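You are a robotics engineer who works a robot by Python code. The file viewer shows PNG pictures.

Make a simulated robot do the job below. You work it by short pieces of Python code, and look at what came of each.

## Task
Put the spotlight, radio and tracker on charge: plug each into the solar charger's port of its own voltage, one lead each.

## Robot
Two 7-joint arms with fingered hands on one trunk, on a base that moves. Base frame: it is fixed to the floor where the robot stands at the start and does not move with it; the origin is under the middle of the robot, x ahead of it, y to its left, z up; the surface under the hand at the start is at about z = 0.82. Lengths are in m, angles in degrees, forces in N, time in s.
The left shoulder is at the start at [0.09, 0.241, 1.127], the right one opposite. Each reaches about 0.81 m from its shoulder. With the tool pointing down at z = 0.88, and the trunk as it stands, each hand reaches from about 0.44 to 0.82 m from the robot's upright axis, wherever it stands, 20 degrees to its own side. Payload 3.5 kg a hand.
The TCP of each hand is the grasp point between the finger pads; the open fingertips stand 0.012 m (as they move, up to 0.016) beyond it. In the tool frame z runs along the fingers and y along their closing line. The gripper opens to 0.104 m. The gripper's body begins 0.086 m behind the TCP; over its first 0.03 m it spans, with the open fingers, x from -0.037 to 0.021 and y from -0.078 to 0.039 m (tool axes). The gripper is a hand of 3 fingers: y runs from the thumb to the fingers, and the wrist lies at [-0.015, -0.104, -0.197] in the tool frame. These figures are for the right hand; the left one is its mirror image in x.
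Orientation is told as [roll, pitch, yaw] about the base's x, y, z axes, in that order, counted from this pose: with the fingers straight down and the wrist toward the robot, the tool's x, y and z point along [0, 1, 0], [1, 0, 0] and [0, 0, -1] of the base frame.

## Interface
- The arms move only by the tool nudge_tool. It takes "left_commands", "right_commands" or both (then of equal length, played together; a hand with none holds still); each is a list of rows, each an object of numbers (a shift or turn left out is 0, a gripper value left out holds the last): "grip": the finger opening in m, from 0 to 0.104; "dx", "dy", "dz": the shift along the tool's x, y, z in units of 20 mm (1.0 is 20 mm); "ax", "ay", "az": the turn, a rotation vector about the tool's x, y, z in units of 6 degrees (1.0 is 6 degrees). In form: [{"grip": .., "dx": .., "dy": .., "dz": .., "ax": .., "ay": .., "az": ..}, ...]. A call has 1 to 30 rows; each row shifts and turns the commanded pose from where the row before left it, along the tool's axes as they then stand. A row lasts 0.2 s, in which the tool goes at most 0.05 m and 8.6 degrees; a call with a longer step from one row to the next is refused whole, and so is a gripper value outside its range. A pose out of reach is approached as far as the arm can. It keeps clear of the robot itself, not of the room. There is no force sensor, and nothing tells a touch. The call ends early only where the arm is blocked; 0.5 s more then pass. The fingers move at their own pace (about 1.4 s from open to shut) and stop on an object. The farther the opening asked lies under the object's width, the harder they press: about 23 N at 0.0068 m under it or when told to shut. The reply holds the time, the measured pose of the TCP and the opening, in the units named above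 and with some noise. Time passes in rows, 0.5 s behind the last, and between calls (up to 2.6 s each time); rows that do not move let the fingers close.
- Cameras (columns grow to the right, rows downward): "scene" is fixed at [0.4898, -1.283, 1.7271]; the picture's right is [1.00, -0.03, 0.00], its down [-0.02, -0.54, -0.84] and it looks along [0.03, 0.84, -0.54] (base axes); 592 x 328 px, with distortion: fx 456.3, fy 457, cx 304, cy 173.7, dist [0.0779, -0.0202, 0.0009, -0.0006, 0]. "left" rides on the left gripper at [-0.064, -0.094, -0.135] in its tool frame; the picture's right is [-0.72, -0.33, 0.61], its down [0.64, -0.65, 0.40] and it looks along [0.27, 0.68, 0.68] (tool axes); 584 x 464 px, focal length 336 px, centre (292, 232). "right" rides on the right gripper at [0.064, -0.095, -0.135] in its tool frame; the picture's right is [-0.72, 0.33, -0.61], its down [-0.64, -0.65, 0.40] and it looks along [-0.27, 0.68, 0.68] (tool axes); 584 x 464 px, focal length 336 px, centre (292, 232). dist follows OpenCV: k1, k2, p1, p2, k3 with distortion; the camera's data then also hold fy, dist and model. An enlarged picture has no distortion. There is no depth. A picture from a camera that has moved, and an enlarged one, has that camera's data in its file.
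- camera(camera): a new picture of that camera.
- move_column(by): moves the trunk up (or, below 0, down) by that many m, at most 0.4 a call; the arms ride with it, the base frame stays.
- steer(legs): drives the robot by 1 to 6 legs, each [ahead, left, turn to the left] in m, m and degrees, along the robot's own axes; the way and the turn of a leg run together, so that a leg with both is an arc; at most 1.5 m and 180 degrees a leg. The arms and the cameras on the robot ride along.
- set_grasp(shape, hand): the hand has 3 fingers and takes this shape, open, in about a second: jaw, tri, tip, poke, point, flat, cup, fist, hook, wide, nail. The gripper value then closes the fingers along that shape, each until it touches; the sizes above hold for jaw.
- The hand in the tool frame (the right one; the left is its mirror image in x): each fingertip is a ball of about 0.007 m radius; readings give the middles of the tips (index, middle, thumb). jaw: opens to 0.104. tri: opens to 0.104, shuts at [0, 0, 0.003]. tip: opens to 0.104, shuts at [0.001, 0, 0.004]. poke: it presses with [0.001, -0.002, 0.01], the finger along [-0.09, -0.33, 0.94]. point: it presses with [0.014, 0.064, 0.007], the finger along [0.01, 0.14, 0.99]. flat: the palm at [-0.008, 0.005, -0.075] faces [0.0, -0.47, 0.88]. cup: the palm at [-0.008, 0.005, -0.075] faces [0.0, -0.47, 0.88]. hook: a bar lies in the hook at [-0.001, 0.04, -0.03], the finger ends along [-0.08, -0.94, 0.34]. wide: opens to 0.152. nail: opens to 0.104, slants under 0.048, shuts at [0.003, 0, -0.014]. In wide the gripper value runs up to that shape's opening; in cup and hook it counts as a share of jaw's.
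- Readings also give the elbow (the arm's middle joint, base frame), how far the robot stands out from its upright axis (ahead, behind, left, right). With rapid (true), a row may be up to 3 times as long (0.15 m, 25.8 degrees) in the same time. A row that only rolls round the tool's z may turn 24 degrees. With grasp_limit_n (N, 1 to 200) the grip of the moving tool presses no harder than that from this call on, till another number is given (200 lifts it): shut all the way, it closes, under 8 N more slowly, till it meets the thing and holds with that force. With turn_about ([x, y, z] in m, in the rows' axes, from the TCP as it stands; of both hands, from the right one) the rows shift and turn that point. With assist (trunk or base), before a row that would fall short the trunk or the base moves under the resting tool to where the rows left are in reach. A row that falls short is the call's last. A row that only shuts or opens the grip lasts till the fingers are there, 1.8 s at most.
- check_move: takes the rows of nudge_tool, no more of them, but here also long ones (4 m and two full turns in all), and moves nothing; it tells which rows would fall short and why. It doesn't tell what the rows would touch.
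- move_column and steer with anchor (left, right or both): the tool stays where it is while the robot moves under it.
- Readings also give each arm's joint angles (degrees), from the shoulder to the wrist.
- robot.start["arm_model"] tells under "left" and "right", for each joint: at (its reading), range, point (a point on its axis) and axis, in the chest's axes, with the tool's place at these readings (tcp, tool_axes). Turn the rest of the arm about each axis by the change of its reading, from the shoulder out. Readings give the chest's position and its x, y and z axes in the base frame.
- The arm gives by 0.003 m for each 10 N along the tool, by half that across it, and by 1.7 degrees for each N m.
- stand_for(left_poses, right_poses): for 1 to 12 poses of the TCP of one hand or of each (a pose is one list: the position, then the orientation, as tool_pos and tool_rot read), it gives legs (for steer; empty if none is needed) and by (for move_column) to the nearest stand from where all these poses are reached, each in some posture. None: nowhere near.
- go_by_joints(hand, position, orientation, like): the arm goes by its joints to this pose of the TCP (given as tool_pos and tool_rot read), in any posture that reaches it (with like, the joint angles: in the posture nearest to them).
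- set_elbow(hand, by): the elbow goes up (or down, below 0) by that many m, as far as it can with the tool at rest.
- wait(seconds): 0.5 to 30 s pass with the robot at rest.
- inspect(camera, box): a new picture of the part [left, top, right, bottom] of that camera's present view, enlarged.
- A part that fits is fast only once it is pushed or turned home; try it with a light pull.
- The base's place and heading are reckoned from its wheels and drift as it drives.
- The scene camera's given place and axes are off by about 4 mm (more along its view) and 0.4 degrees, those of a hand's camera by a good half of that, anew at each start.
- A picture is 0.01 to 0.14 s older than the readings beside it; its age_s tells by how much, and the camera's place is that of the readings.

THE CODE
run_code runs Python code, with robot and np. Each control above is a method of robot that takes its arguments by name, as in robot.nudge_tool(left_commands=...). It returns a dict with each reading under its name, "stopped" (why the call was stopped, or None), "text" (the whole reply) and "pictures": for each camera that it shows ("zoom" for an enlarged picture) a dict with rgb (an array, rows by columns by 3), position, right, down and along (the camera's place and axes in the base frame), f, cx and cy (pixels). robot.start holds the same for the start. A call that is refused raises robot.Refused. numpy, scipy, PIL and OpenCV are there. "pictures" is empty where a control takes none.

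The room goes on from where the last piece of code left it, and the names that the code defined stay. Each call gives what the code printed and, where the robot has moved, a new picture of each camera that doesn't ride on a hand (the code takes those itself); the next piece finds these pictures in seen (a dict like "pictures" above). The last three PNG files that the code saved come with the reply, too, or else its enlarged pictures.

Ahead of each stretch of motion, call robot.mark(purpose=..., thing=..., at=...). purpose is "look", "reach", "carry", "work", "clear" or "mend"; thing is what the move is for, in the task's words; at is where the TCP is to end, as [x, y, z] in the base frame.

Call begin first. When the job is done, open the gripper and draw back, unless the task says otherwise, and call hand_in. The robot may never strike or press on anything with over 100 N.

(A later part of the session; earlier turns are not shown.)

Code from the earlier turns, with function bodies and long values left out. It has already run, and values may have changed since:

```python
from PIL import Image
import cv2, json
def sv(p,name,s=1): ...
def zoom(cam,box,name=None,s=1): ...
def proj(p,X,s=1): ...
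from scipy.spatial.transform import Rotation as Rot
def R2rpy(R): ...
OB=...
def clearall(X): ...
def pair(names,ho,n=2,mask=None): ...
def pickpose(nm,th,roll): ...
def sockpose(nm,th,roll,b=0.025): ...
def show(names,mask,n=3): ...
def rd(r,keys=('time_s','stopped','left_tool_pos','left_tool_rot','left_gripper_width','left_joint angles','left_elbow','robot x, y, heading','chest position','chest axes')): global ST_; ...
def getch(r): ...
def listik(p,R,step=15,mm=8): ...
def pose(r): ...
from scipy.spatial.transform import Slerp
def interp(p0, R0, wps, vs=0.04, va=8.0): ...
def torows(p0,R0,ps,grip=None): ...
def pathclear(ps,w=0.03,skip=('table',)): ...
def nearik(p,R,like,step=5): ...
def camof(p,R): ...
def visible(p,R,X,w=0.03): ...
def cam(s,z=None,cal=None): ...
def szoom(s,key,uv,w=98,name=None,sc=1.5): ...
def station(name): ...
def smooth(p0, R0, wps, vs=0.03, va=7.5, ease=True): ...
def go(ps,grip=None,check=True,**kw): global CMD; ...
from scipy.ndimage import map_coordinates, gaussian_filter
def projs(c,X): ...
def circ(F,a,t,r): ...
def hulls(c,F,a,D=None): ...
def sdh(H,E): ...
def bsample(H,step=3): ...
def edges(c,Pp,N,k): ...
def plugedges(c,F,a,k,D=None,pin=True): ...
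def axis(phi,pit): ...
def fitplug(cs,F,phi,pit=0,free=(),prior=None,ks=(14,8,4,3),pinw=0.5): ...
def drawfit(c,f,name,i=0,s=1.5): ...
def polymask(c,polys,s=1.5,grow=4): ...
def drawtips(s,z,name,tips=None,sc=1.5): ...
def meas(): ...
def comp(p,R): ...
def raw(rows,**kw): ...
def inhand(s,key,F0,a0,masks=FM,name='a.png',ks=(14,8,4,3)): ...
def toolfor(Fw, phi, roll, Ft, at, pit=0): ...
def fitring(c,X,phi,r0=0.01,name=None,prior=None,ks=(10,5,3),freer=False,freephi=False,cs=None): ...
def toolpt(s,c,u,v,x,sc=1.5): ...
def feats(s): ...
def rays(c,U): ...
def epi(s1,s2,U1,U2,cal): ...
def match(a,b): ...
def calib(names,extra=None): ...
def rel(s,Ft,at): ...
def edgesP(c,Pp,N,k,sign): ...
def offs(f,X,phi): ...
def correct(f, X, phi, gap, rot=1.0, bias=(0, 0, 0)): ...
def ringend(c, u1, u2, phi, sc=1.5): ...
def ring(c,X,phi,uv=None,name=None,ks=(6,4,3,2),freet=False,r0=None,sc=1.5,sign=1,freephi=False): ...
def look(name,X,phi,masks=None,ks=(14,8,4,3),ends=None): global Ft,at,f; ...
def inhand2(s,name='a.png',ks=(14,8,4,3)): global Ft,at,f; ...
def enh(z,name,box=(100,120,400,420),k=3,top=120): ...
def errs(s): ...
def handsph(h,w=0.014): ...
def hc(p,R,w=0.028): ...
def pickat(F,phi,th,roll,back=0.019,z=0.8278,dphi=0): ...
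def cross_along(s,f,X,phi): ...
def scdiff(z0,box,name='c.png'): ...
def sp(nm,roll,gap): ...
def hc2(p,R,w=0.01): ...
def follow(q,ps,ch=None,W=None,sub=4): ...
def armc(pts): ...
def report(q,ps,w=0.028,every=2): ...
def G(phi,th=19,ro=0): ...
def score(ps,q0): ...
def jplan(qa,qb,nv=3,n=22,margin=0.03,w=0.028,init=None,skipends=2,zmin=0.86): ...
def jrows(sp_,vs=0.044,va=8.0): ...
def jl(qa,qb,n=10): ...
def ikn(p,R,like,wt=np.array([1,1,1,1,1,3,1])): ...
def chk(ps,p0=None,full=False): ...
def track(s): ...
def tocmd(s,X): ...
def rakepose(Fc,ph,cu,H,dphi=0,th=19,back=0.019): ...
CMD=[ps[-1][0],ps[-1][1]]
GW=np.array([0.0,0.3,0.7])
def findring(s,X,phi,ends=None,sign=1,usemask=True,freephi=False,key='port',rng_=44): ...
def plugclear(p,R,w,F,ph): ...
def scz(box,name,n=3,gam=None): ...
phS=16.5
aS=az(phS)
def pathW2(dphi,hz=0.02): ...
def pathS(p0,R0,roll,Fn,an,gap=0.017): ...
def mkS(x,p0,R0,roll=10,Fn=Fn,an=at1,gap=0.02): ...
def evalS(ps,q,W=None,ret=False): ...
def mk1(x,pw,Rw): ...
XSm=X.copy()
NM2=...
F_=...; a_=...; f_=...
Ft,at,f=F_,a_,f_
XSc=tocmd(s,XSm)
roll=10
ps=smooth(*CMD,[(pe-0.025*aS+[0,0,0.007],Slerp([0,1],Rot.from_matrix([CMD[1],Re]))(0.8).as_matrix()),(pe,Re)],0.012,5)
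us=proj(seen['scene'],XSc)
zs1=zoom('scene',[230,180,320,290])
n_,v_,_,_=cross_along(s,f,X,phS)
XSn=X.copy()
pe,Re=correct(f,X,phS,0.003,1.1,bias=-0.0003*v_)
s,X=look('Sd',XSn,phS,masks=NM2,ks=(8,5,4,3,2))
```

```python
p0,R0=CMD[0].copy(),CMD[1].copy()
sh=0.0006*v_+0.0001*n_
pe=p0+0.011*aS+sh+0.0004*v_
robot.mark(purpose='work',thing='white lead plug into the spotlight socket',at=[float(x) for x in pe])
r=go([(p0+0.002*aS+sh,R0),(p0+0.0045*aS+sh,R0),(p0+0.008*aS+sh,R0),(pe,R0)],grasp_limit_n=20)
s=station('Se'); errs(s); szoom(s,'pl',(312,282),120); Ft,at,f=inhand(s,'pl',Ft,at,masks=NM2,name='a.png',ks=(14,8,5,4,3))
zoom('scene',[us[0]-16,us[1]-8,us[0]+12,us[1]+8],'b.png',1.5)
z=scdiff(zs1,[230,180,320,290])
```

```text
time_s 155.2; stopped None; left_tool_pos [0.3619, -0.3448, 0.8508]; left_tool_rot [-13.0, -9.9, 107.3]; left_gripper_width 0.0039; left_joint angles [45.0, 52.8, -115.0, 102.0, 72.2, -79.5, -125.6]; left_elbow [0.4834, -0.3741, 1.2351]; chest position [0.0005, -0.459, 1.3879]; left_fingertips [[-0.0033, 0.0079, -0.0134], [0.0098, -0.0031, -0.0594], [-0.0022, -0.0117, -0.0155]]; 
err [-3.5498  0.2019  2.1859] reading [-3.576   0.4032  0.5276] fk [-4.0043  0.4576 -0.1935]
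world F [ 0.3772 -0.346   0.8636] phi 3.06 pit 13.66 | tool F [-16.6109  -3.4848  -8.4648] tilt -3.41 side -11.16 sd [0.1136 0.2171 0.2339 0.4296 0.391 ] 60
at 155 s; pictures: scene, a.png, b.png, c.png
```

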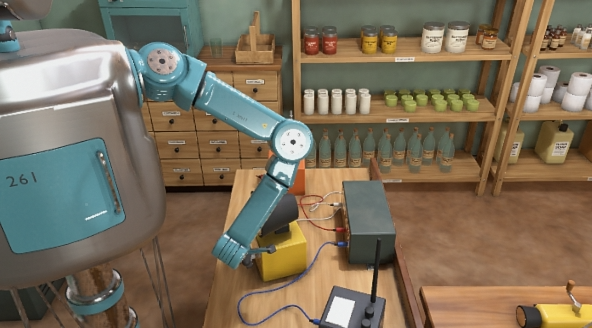

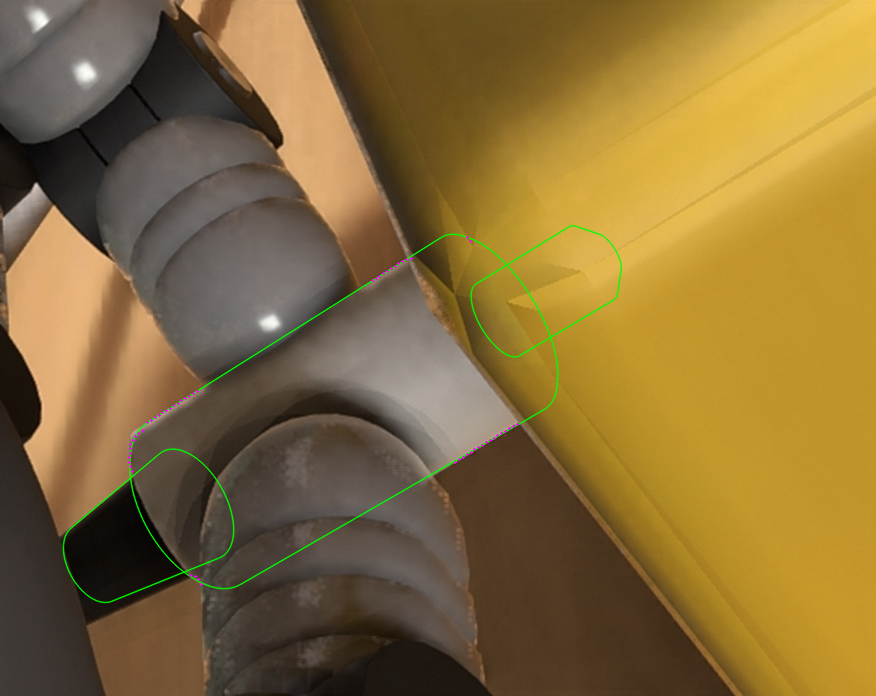

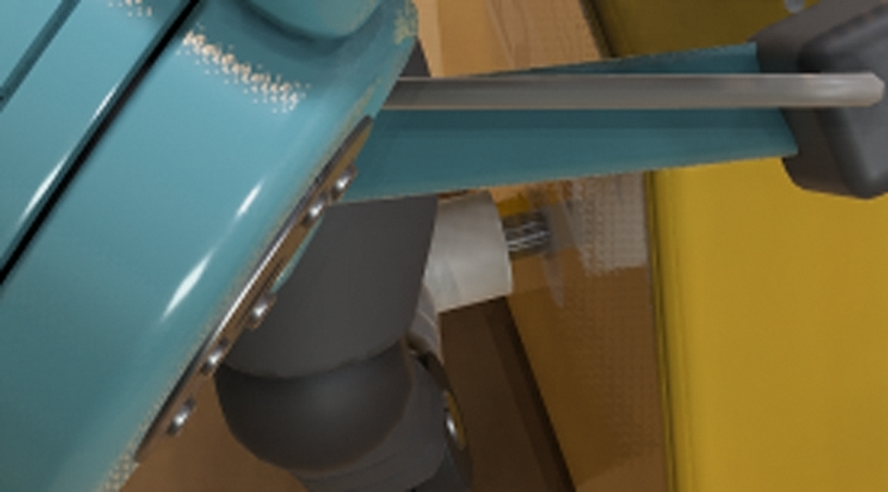

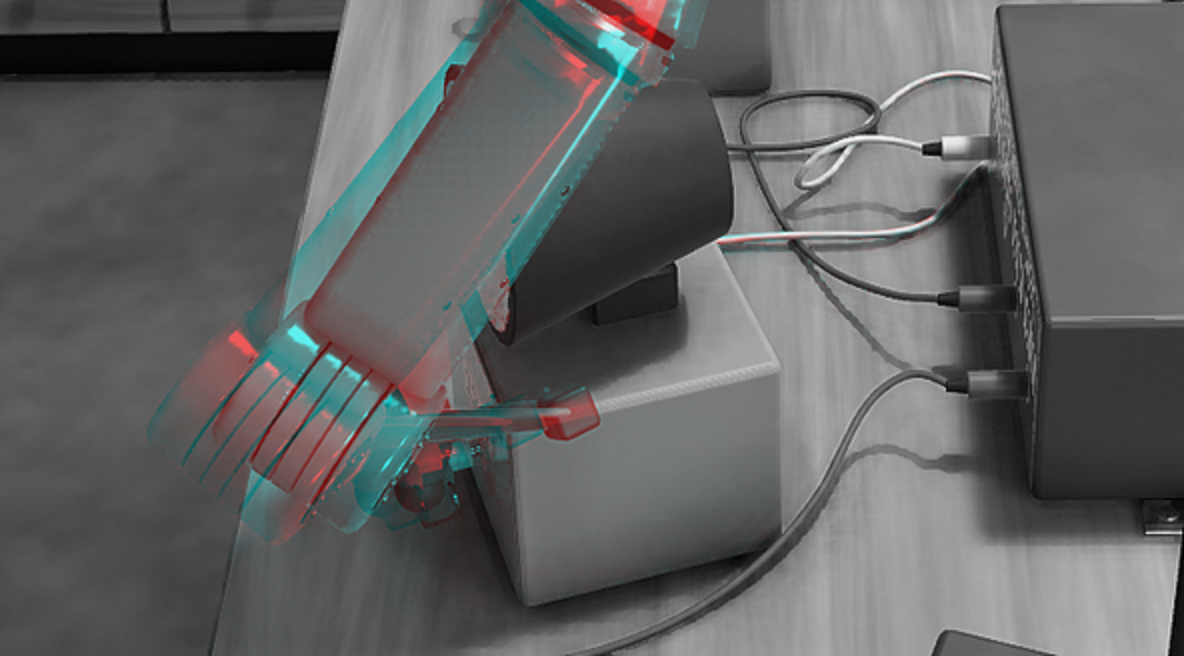

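```python
p0,R0=CMD[0].copy(),CMD[1].copy()
sh=0.0002*v_
pe=p0+0.0085*aS+sh
robot.mark(purpose='work',thing='white lead plug into the spotlight socket',at=[float(x) for x in pe])
r=go([(p0+0.0025*aS+sh,R0),(p0+0.0055*aS+sh,R0),(pe,R0)],grasp_limit_n=20)
s=station('Sf'); errs(s); szoom(s,'pl',(312,282),120,'a.png')
zoom('scene',[us[0]-16,us[1]-8,us[0]+12,us[1]+8],'b.png',1.5)
z=scdiff(zs1,[230,180,320,290])
```

```text
time_s 156.1; stopped None; left_tool_pos [0.3683, -0.342, 0.8512]; left_tool_rot [-13.0, -9.9, 107.3]; left_gripper_width 0.0039; left_joint angles [45.1, 53.5, -115.0, 101.4, 72.2, -79.2, -126.8]; left_elbow [0.4832, -0.3692, 1.2326]; chest position [0.0002, -0.459, 1.3879]; left_fingertips [[-0.0033, 0.0079, -0.0134], [0.0098, -0.0031, -0.0594], [-0.001, -0.0118, -0.0149]]; 
err [-6.6307  0.202   1.0812] reading [-5.3653  0.9217  0.7831] fk [-5.5854  0.039  -1.0654]
at 156 s; pictures: scene, a.png, b.png, c.png
```

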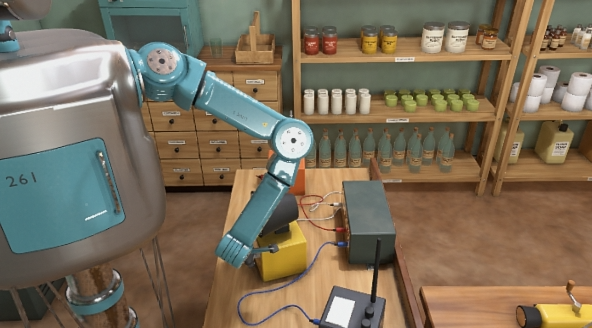

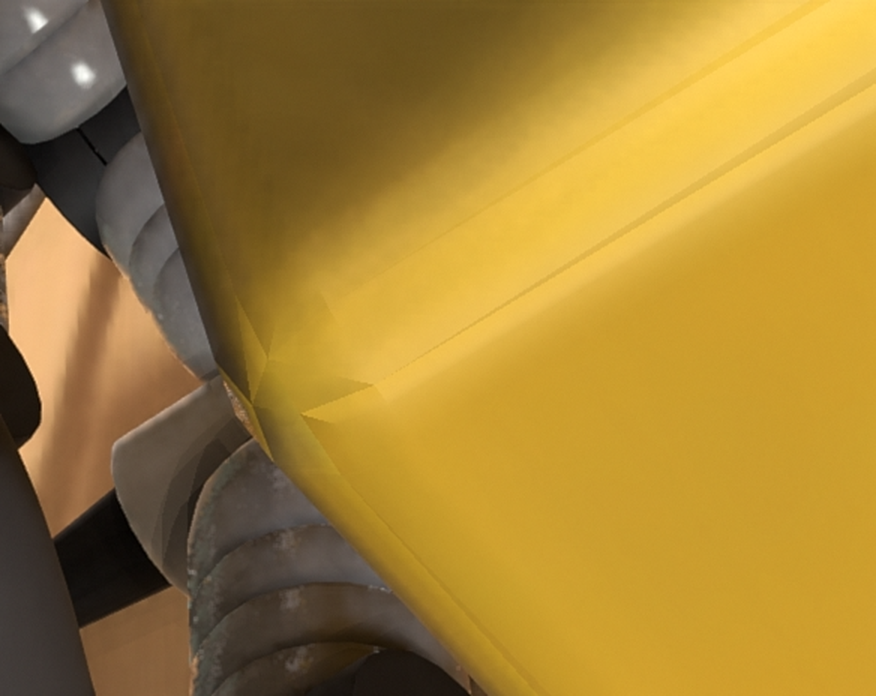

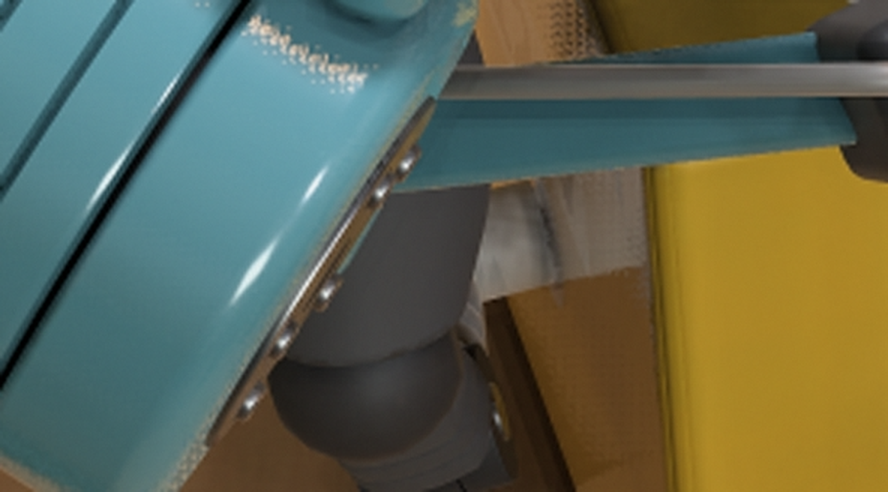

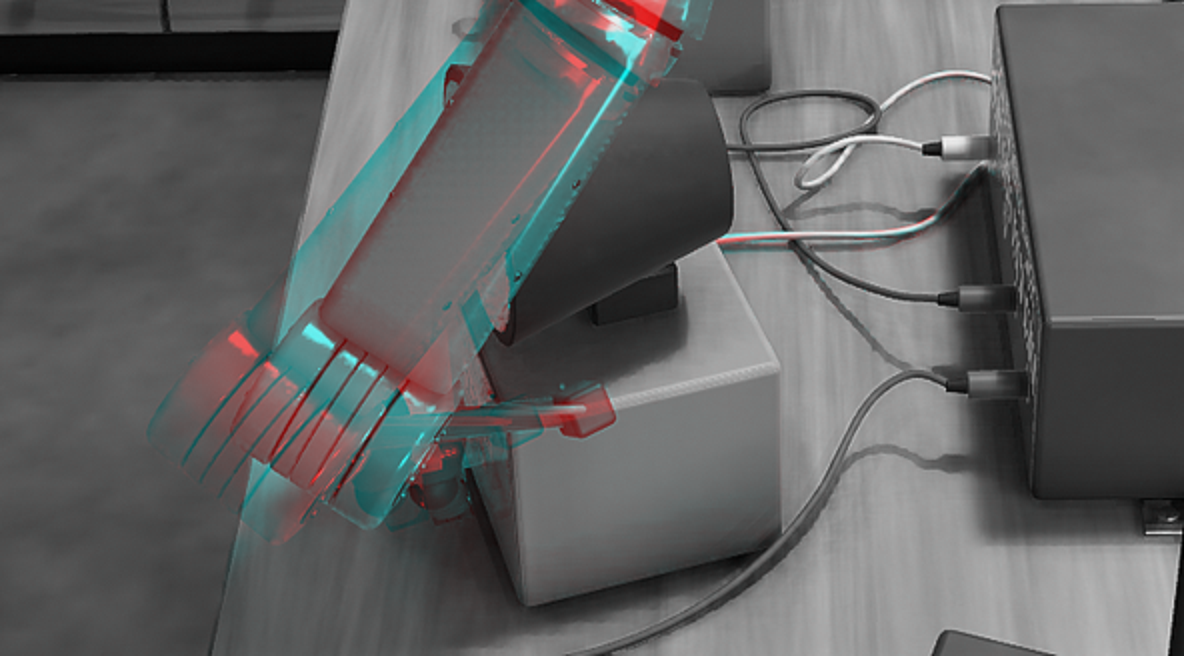

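```python
p0,R0=CMD[0].copy(),CMD[1].copy()
pe=p0-0.0105*aS
robot.mark(purpose='work',thing='white lead plug in the spotlight socket: light pull check',at=[float(x) for x in pe])
r=go([(p0-0.006*aS,R0),(p0-0.006*aS,R0),(p0-0.006*aS,R0),(p0-0.008*aS,R0),(pe,R0)],grip=0.0,grasp_limit_n=3)
s=station('Sg'); errs(s); szoom(s,'pl',(312,282),120,'a.png'); sv(s['full'],'c.png',1.5)
zoom('scene',[us[0]-16,us[1]-8,us[0]+12,us[1]+8],'b.png',1.5)
```

```text
time_s 157.5; stopped None; left_tool_pos [0.3656, -0.3449, 0.8515]; left_tool_rot [-13.4, -9.9, 107.2]; left_gripper_width 0.0055; left_joint angles [44.9, 52.9, -114.9, 101.6, 72.0, -79.7, -125.8]; left_elbow [0.4832, -0.3705, 1.2328]; chest position [0.0008, -0.4594, 1.3894]; left_fingertips [[-0.0037, 0.0093, -0.0131], [0.0083, -0.0027, -0.0562], [-0.0032, -0.0132, -0.0146]]; 
err [1.8877 2.8691 0.8146] reading [2.0023 1.0039 1.0831] fk [1.1701 1.4259 0.2995]
at 157 s; pictures: scene, a.png, c.png, b.png
```

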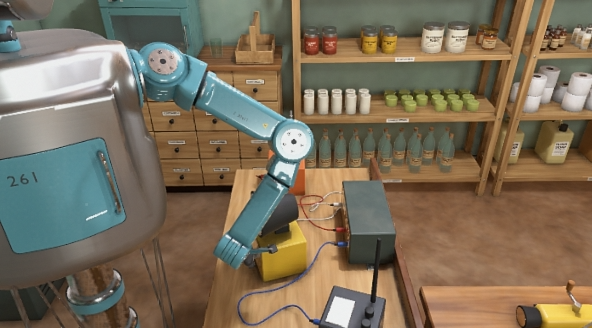

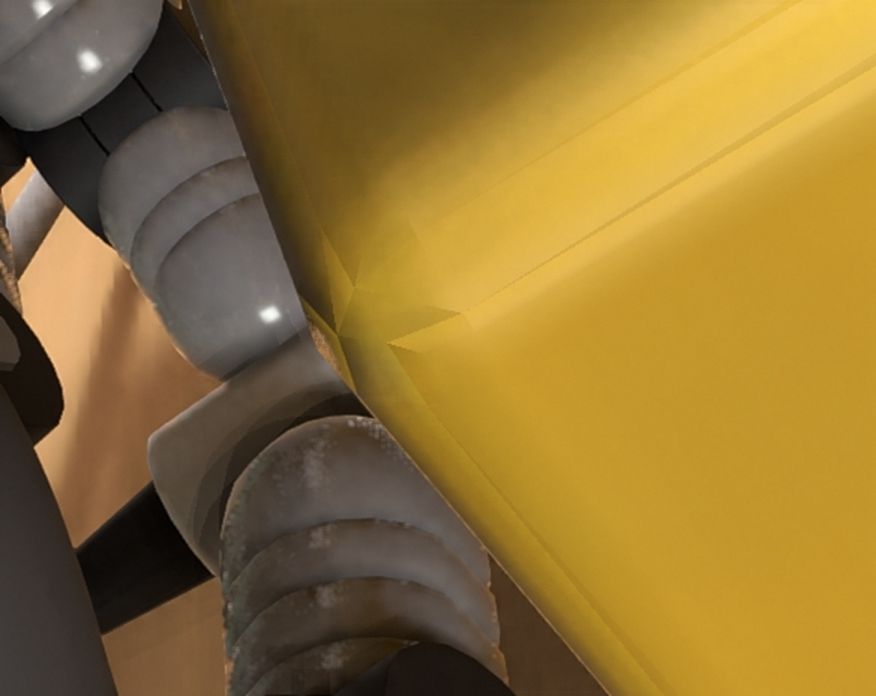

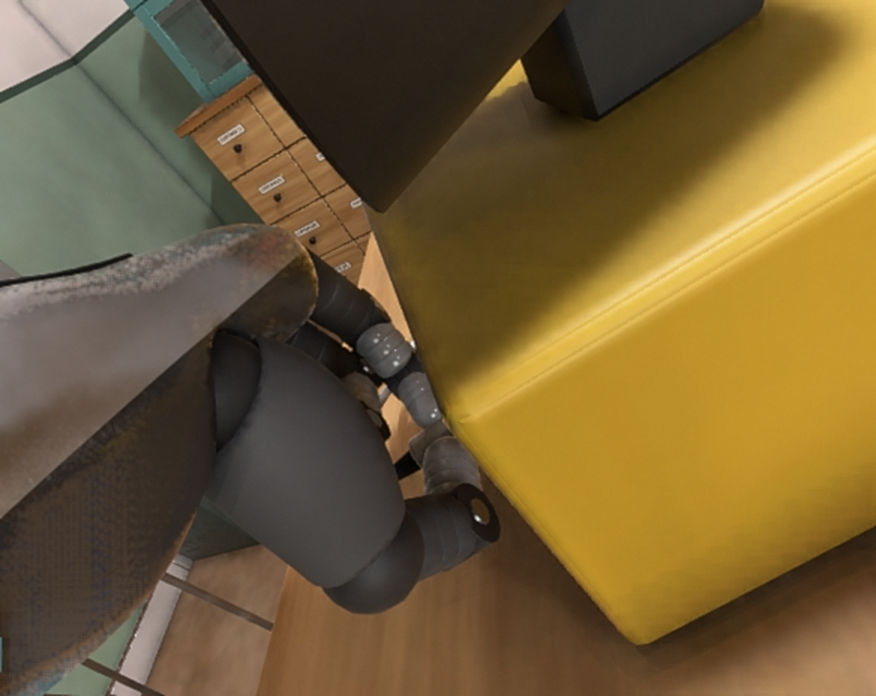

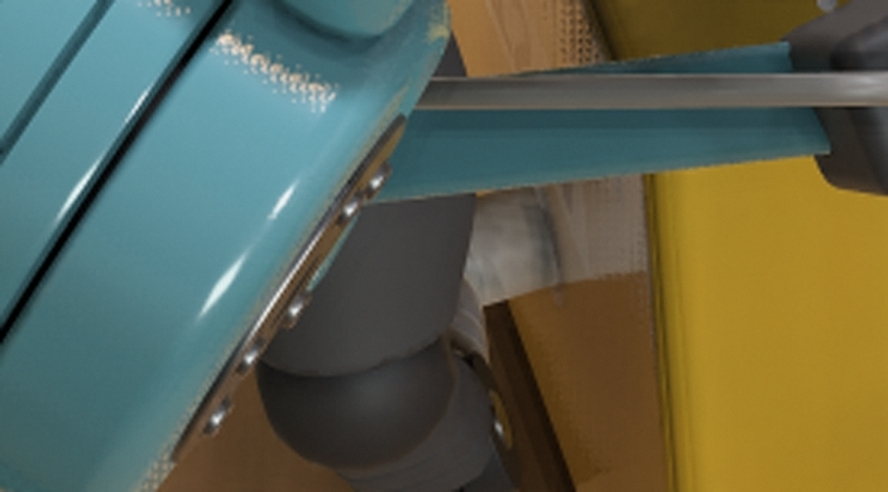

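```python
p0,R0=CMD[0].copy(),CMD[1].copy()
Re=G(phS,22,2)
sl=Slerp([0,1],Rot.from_matrix([R0,Re]))
ps=[(p0-0.004*aS+[0,0,0.009],R0),(p0-0.013*aS+[0,0,0.021],sl(0.15).as_matrix()),(p0-0.030*aS+[0,0,0.034],sl(0.45).as_matrix()),(p0-0.050*aS+[0,0.003,0.048],sl(0.75).as_matrix()),(p0-0.066*aS+[0,0.006,0.060],sl(0.93).as_matrix()),(p0-0.072*aS+[0,0.008,0.065],Re)]
o=follow(s['q'],ps)
for (p,R),a in zip(ps,o): print(p.round(3),hc(p,R,0.026),hc2(p,R,0.026),np.round(a[0]),round(armc(a[2])[0],3))
print(chk(ps))
if chk(ps)=='OK' and min(hc2(p,R,0.026)[0] for p,R in ps)>0.012:
    robot.mark(purpose='clear',thing='white lead plug in the spotlight socket',at=[float(x) for x in ps[-1][0]])
    raw([dict(grip=0.026)],grasp_limit_n=10)
    r=go(ps,grip=[0.026,0.026,0.03,0.04,0.046,0.046] if False else None)
    s=station('End'); sv(s['full'],'b.png',1.5); szoom(s,'pl',proj(cam(s),XSc-0.012*aS),110,'a.png')
    z=zoom('scene',[215,135,415,328],'c.png',2)
```

```text
[ 0.36  -0.347  0.859] (0.017, 'spot', 10) (0.01837914848189596, 'spot', 3) [  46.   54. -115.  104.   72.  -81. -125.] 0.053
[ 0.351 -0.35   0.871] (0.026, 'spot', 10) (0.028322372772148184, 'spot', 3) [  46.   54. -115.  108.   71.  -82. -120.] 0.06
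[ 0.335 -0.354  0.884] (0.044, 'spot', 10) (0.04712170457895586, 'spot', 3) [  46.   53. -115.  114.   67.  -85. -111.] 0.071
[ 0.316 -0.357  0.898] (0.062, 'lamp', 35) (0.062478086110728845, 'lamp', 27) [  46.   50. -116.  119.   64.  -88. -102.] 0.081
[ 0.3   -0.359  0.91 ] (0.079, 'lamp', 35) (0.07867147385200719, 'lamp', 27) [  45.   48. -116.  122.   63.  -91.  -95.] 0.088
[ 0.295 -0.358  0.915] (0.085, 'lamp', 35) (0.08502238487791601, 'lamp', 27) [  45.   48. -116.  124.   63.  -92.  -93.] 0.09
OK
time_s 158.7; stopped None; left_tool_pos [0.3632, -0.345, 0.8507]; left_tool_rot [-13.0, -10.0, 107.2]; left_gripper_width 0.027; left_joint angles [44.8, 52.7, -114.8, 101.5, 72.0, -79.5, -125.8]; left_elbow [0.4824, -0.3725, 1.2326]; chest position [0.0007, -0.4596, 1.3894]; left_fingertips [[-0.002, 0.0204, -0.0144], [0.0089, -0.0039, -0.0478], [-0.0017, -0.0207, -0.0148]]; 
time_s 160.3; stopped None; left_tool_pos [0.2941, -0.3599, 0.9162]; left_tool_rot [-22.2, -2.3, 106.7]; left_gripper_width 0.0258; left_joint angles [44.8, 47.2, -114.9, 123.4, 62.9, -92.5, -92.9]; left_elbow [0.4687, -0.3903, 1.218]; chest position [0.0007, -0.4596, 1.3894]; left_fingertips [[-0.002, 0.0204, -0.0144], [0.0084, -0.0035, -0.0465], [-0.0017, -0.0207, -0.0148]];
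at 160 s; pictures: scene, b.png, a.png, c.png
```

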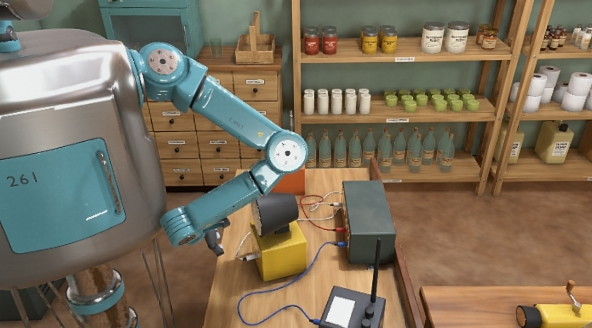

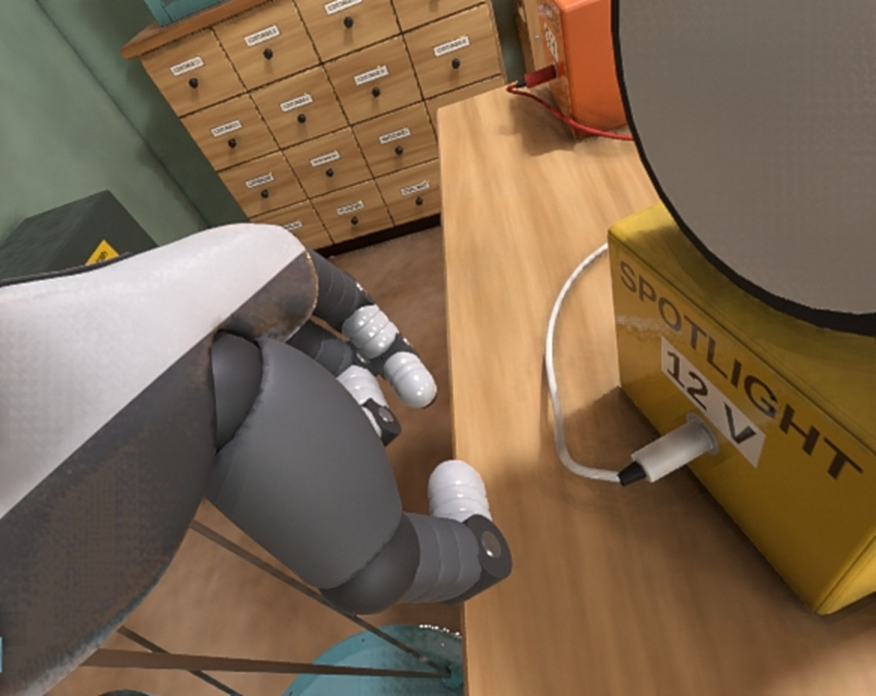

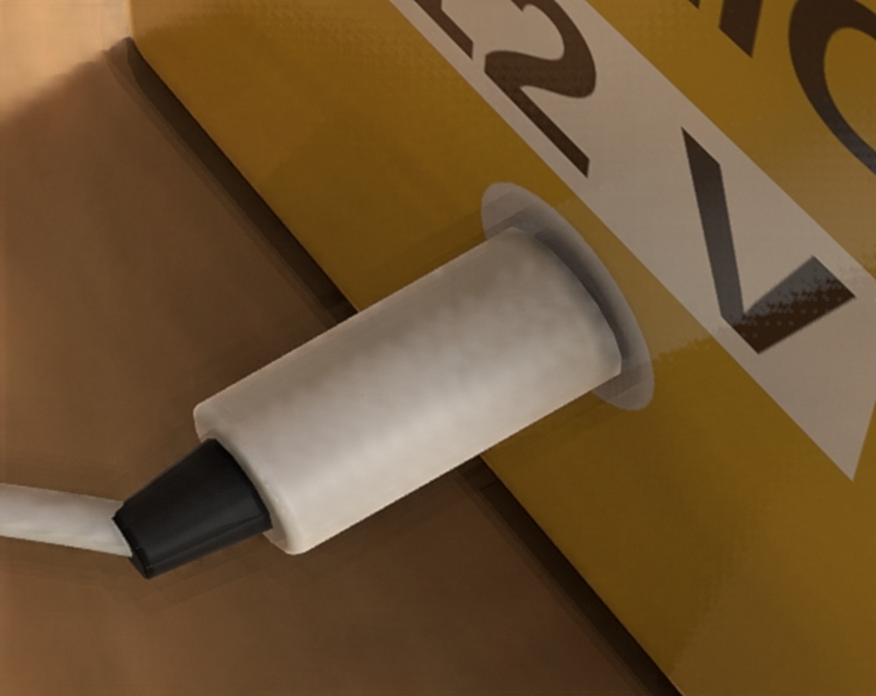

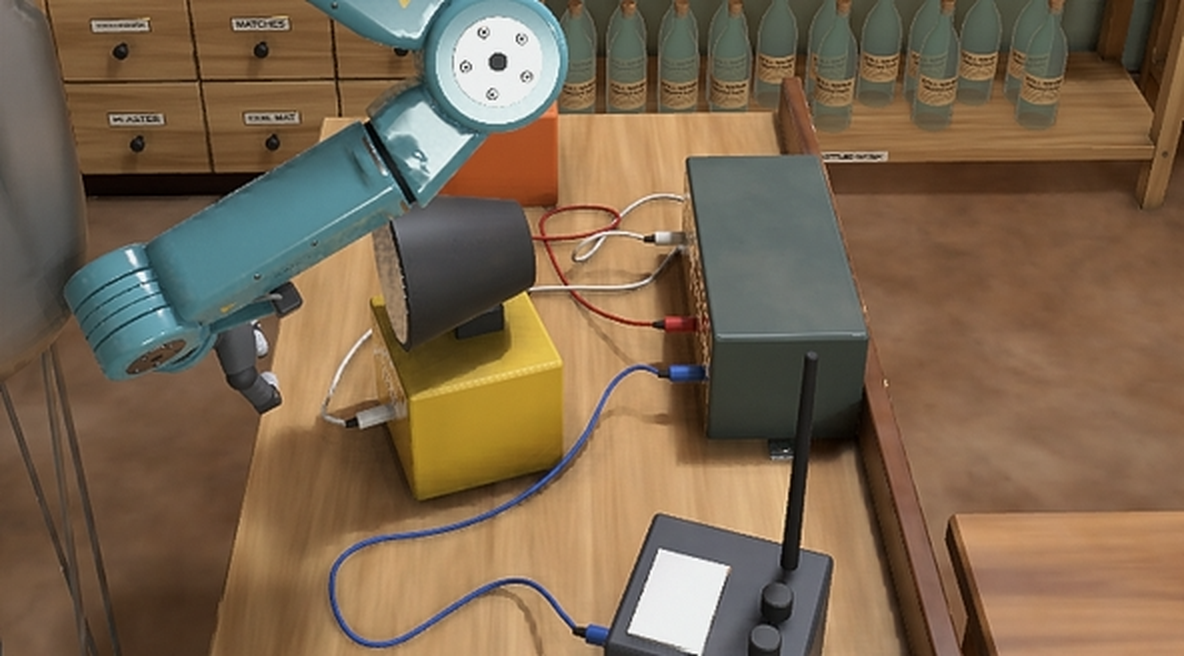

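```python
c=cam(s,s['z']['pl']); c['mask']=None
fe=fitplug([c],XSc-0.0003*aS,phS,0,ks=(8,5,4,3),pinw=0.0)
c['g']=gaussian_filter(c['rgb'].astype(float)@GW,0.7)
m=np.zeros(c['rgb'].shape[:2],np.uint8); b,p_,t_=hulls(c,fe['F'],fe['a']); cv2.fillPoly(m,[np.round(b.points[b.vertices]).astype(np.int32)],1); c['mask']=cv2.dilate(m,np.ones((9,9),np.uint8))>0
o=ring(c,XSc,phS,None,None,ks=(6,4,3,2,2)); print('plug',fe['F'],fe['phi'],fe['pit'],'ring',o)
# gap along the axis, with both taken at the ring's distance
oc=c['position']; Fp=oc+(fe['F']-oc)*np.linalg.norm(o[0]-oc)/np.linalg.norm(fe['F']-oc); print('gap mm',(o[0]-Fp)@aS*1000)
t1=szoom(s,'tr',proj(cam(s),np.array([0.395,0.055,0.862])),70)['rgb']
t2=zoom('scene',[322,196,362,252])['rgb']; t3=zoom('scene',[303,310,335,328])['rgb']
rr=robot.camera(camera='right')['pictures']['right']
W=Image.new('RGB',(1184,800)); W.paste(Image.fromarray(t1),(0,0)); W.paste(Image.fromarray(t2),(592,0)); W.paste(Image.fromarray(t3),(0,470)); W.paste(Image.fromarray(rr['rgb']).resize((584,464)),(592,332)); W.save('a.png')
st=robot.start['pictures']['scene']['rgb']; nw=robot.camera(camera='scene')['pictures']['scene']['rgb']
Image.fromarray(np.hstack([st[100:328,200:420],nw[100:328,200:420]])).resize((1320,684),Image.BICUBIC).save('b.png')
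```

```text
plug [ 0.3825 -0.3489  0.8719] 11.085136272699888 12.244765961423228 ring (array([ 0.3838, -0.3427,  0.8616]), 16.5, 0.1, 0.52, 16)
gap mm -1.3485114903624216
at 160 s; pictures: a.png, b.png
```

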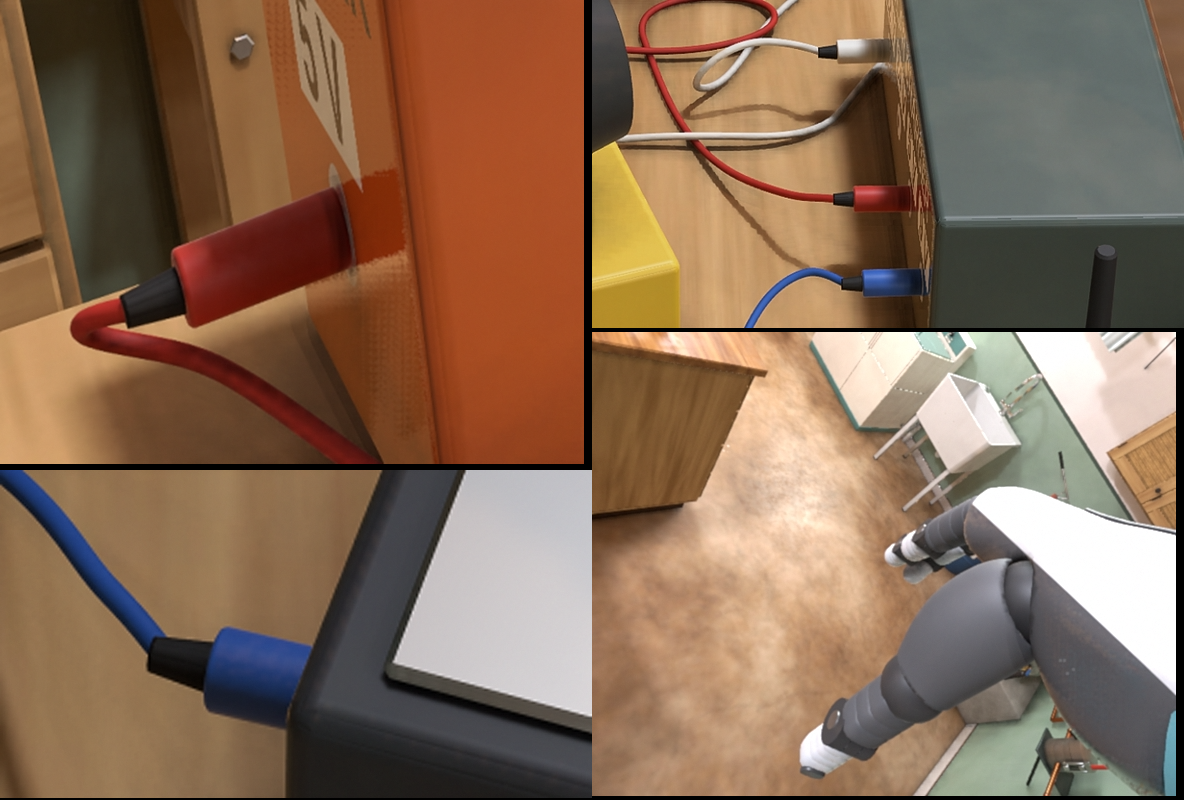

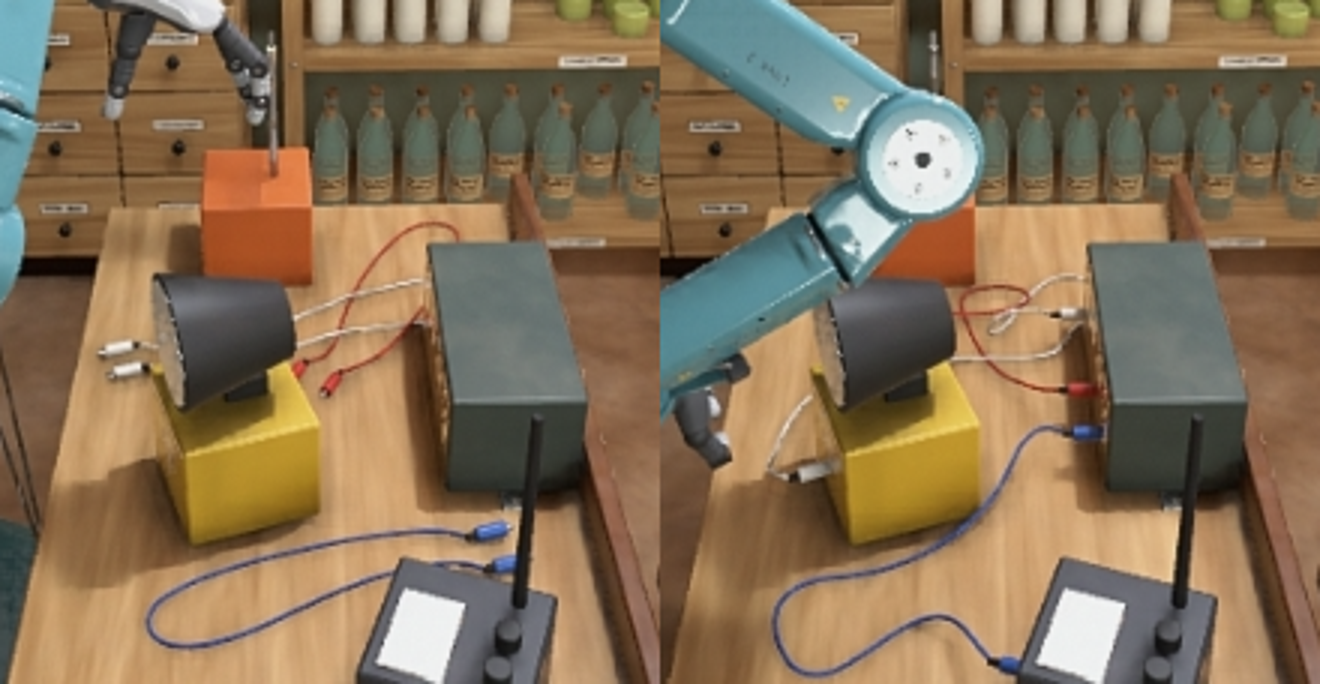

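Request:
hand_in()

```text
Handed in.
```

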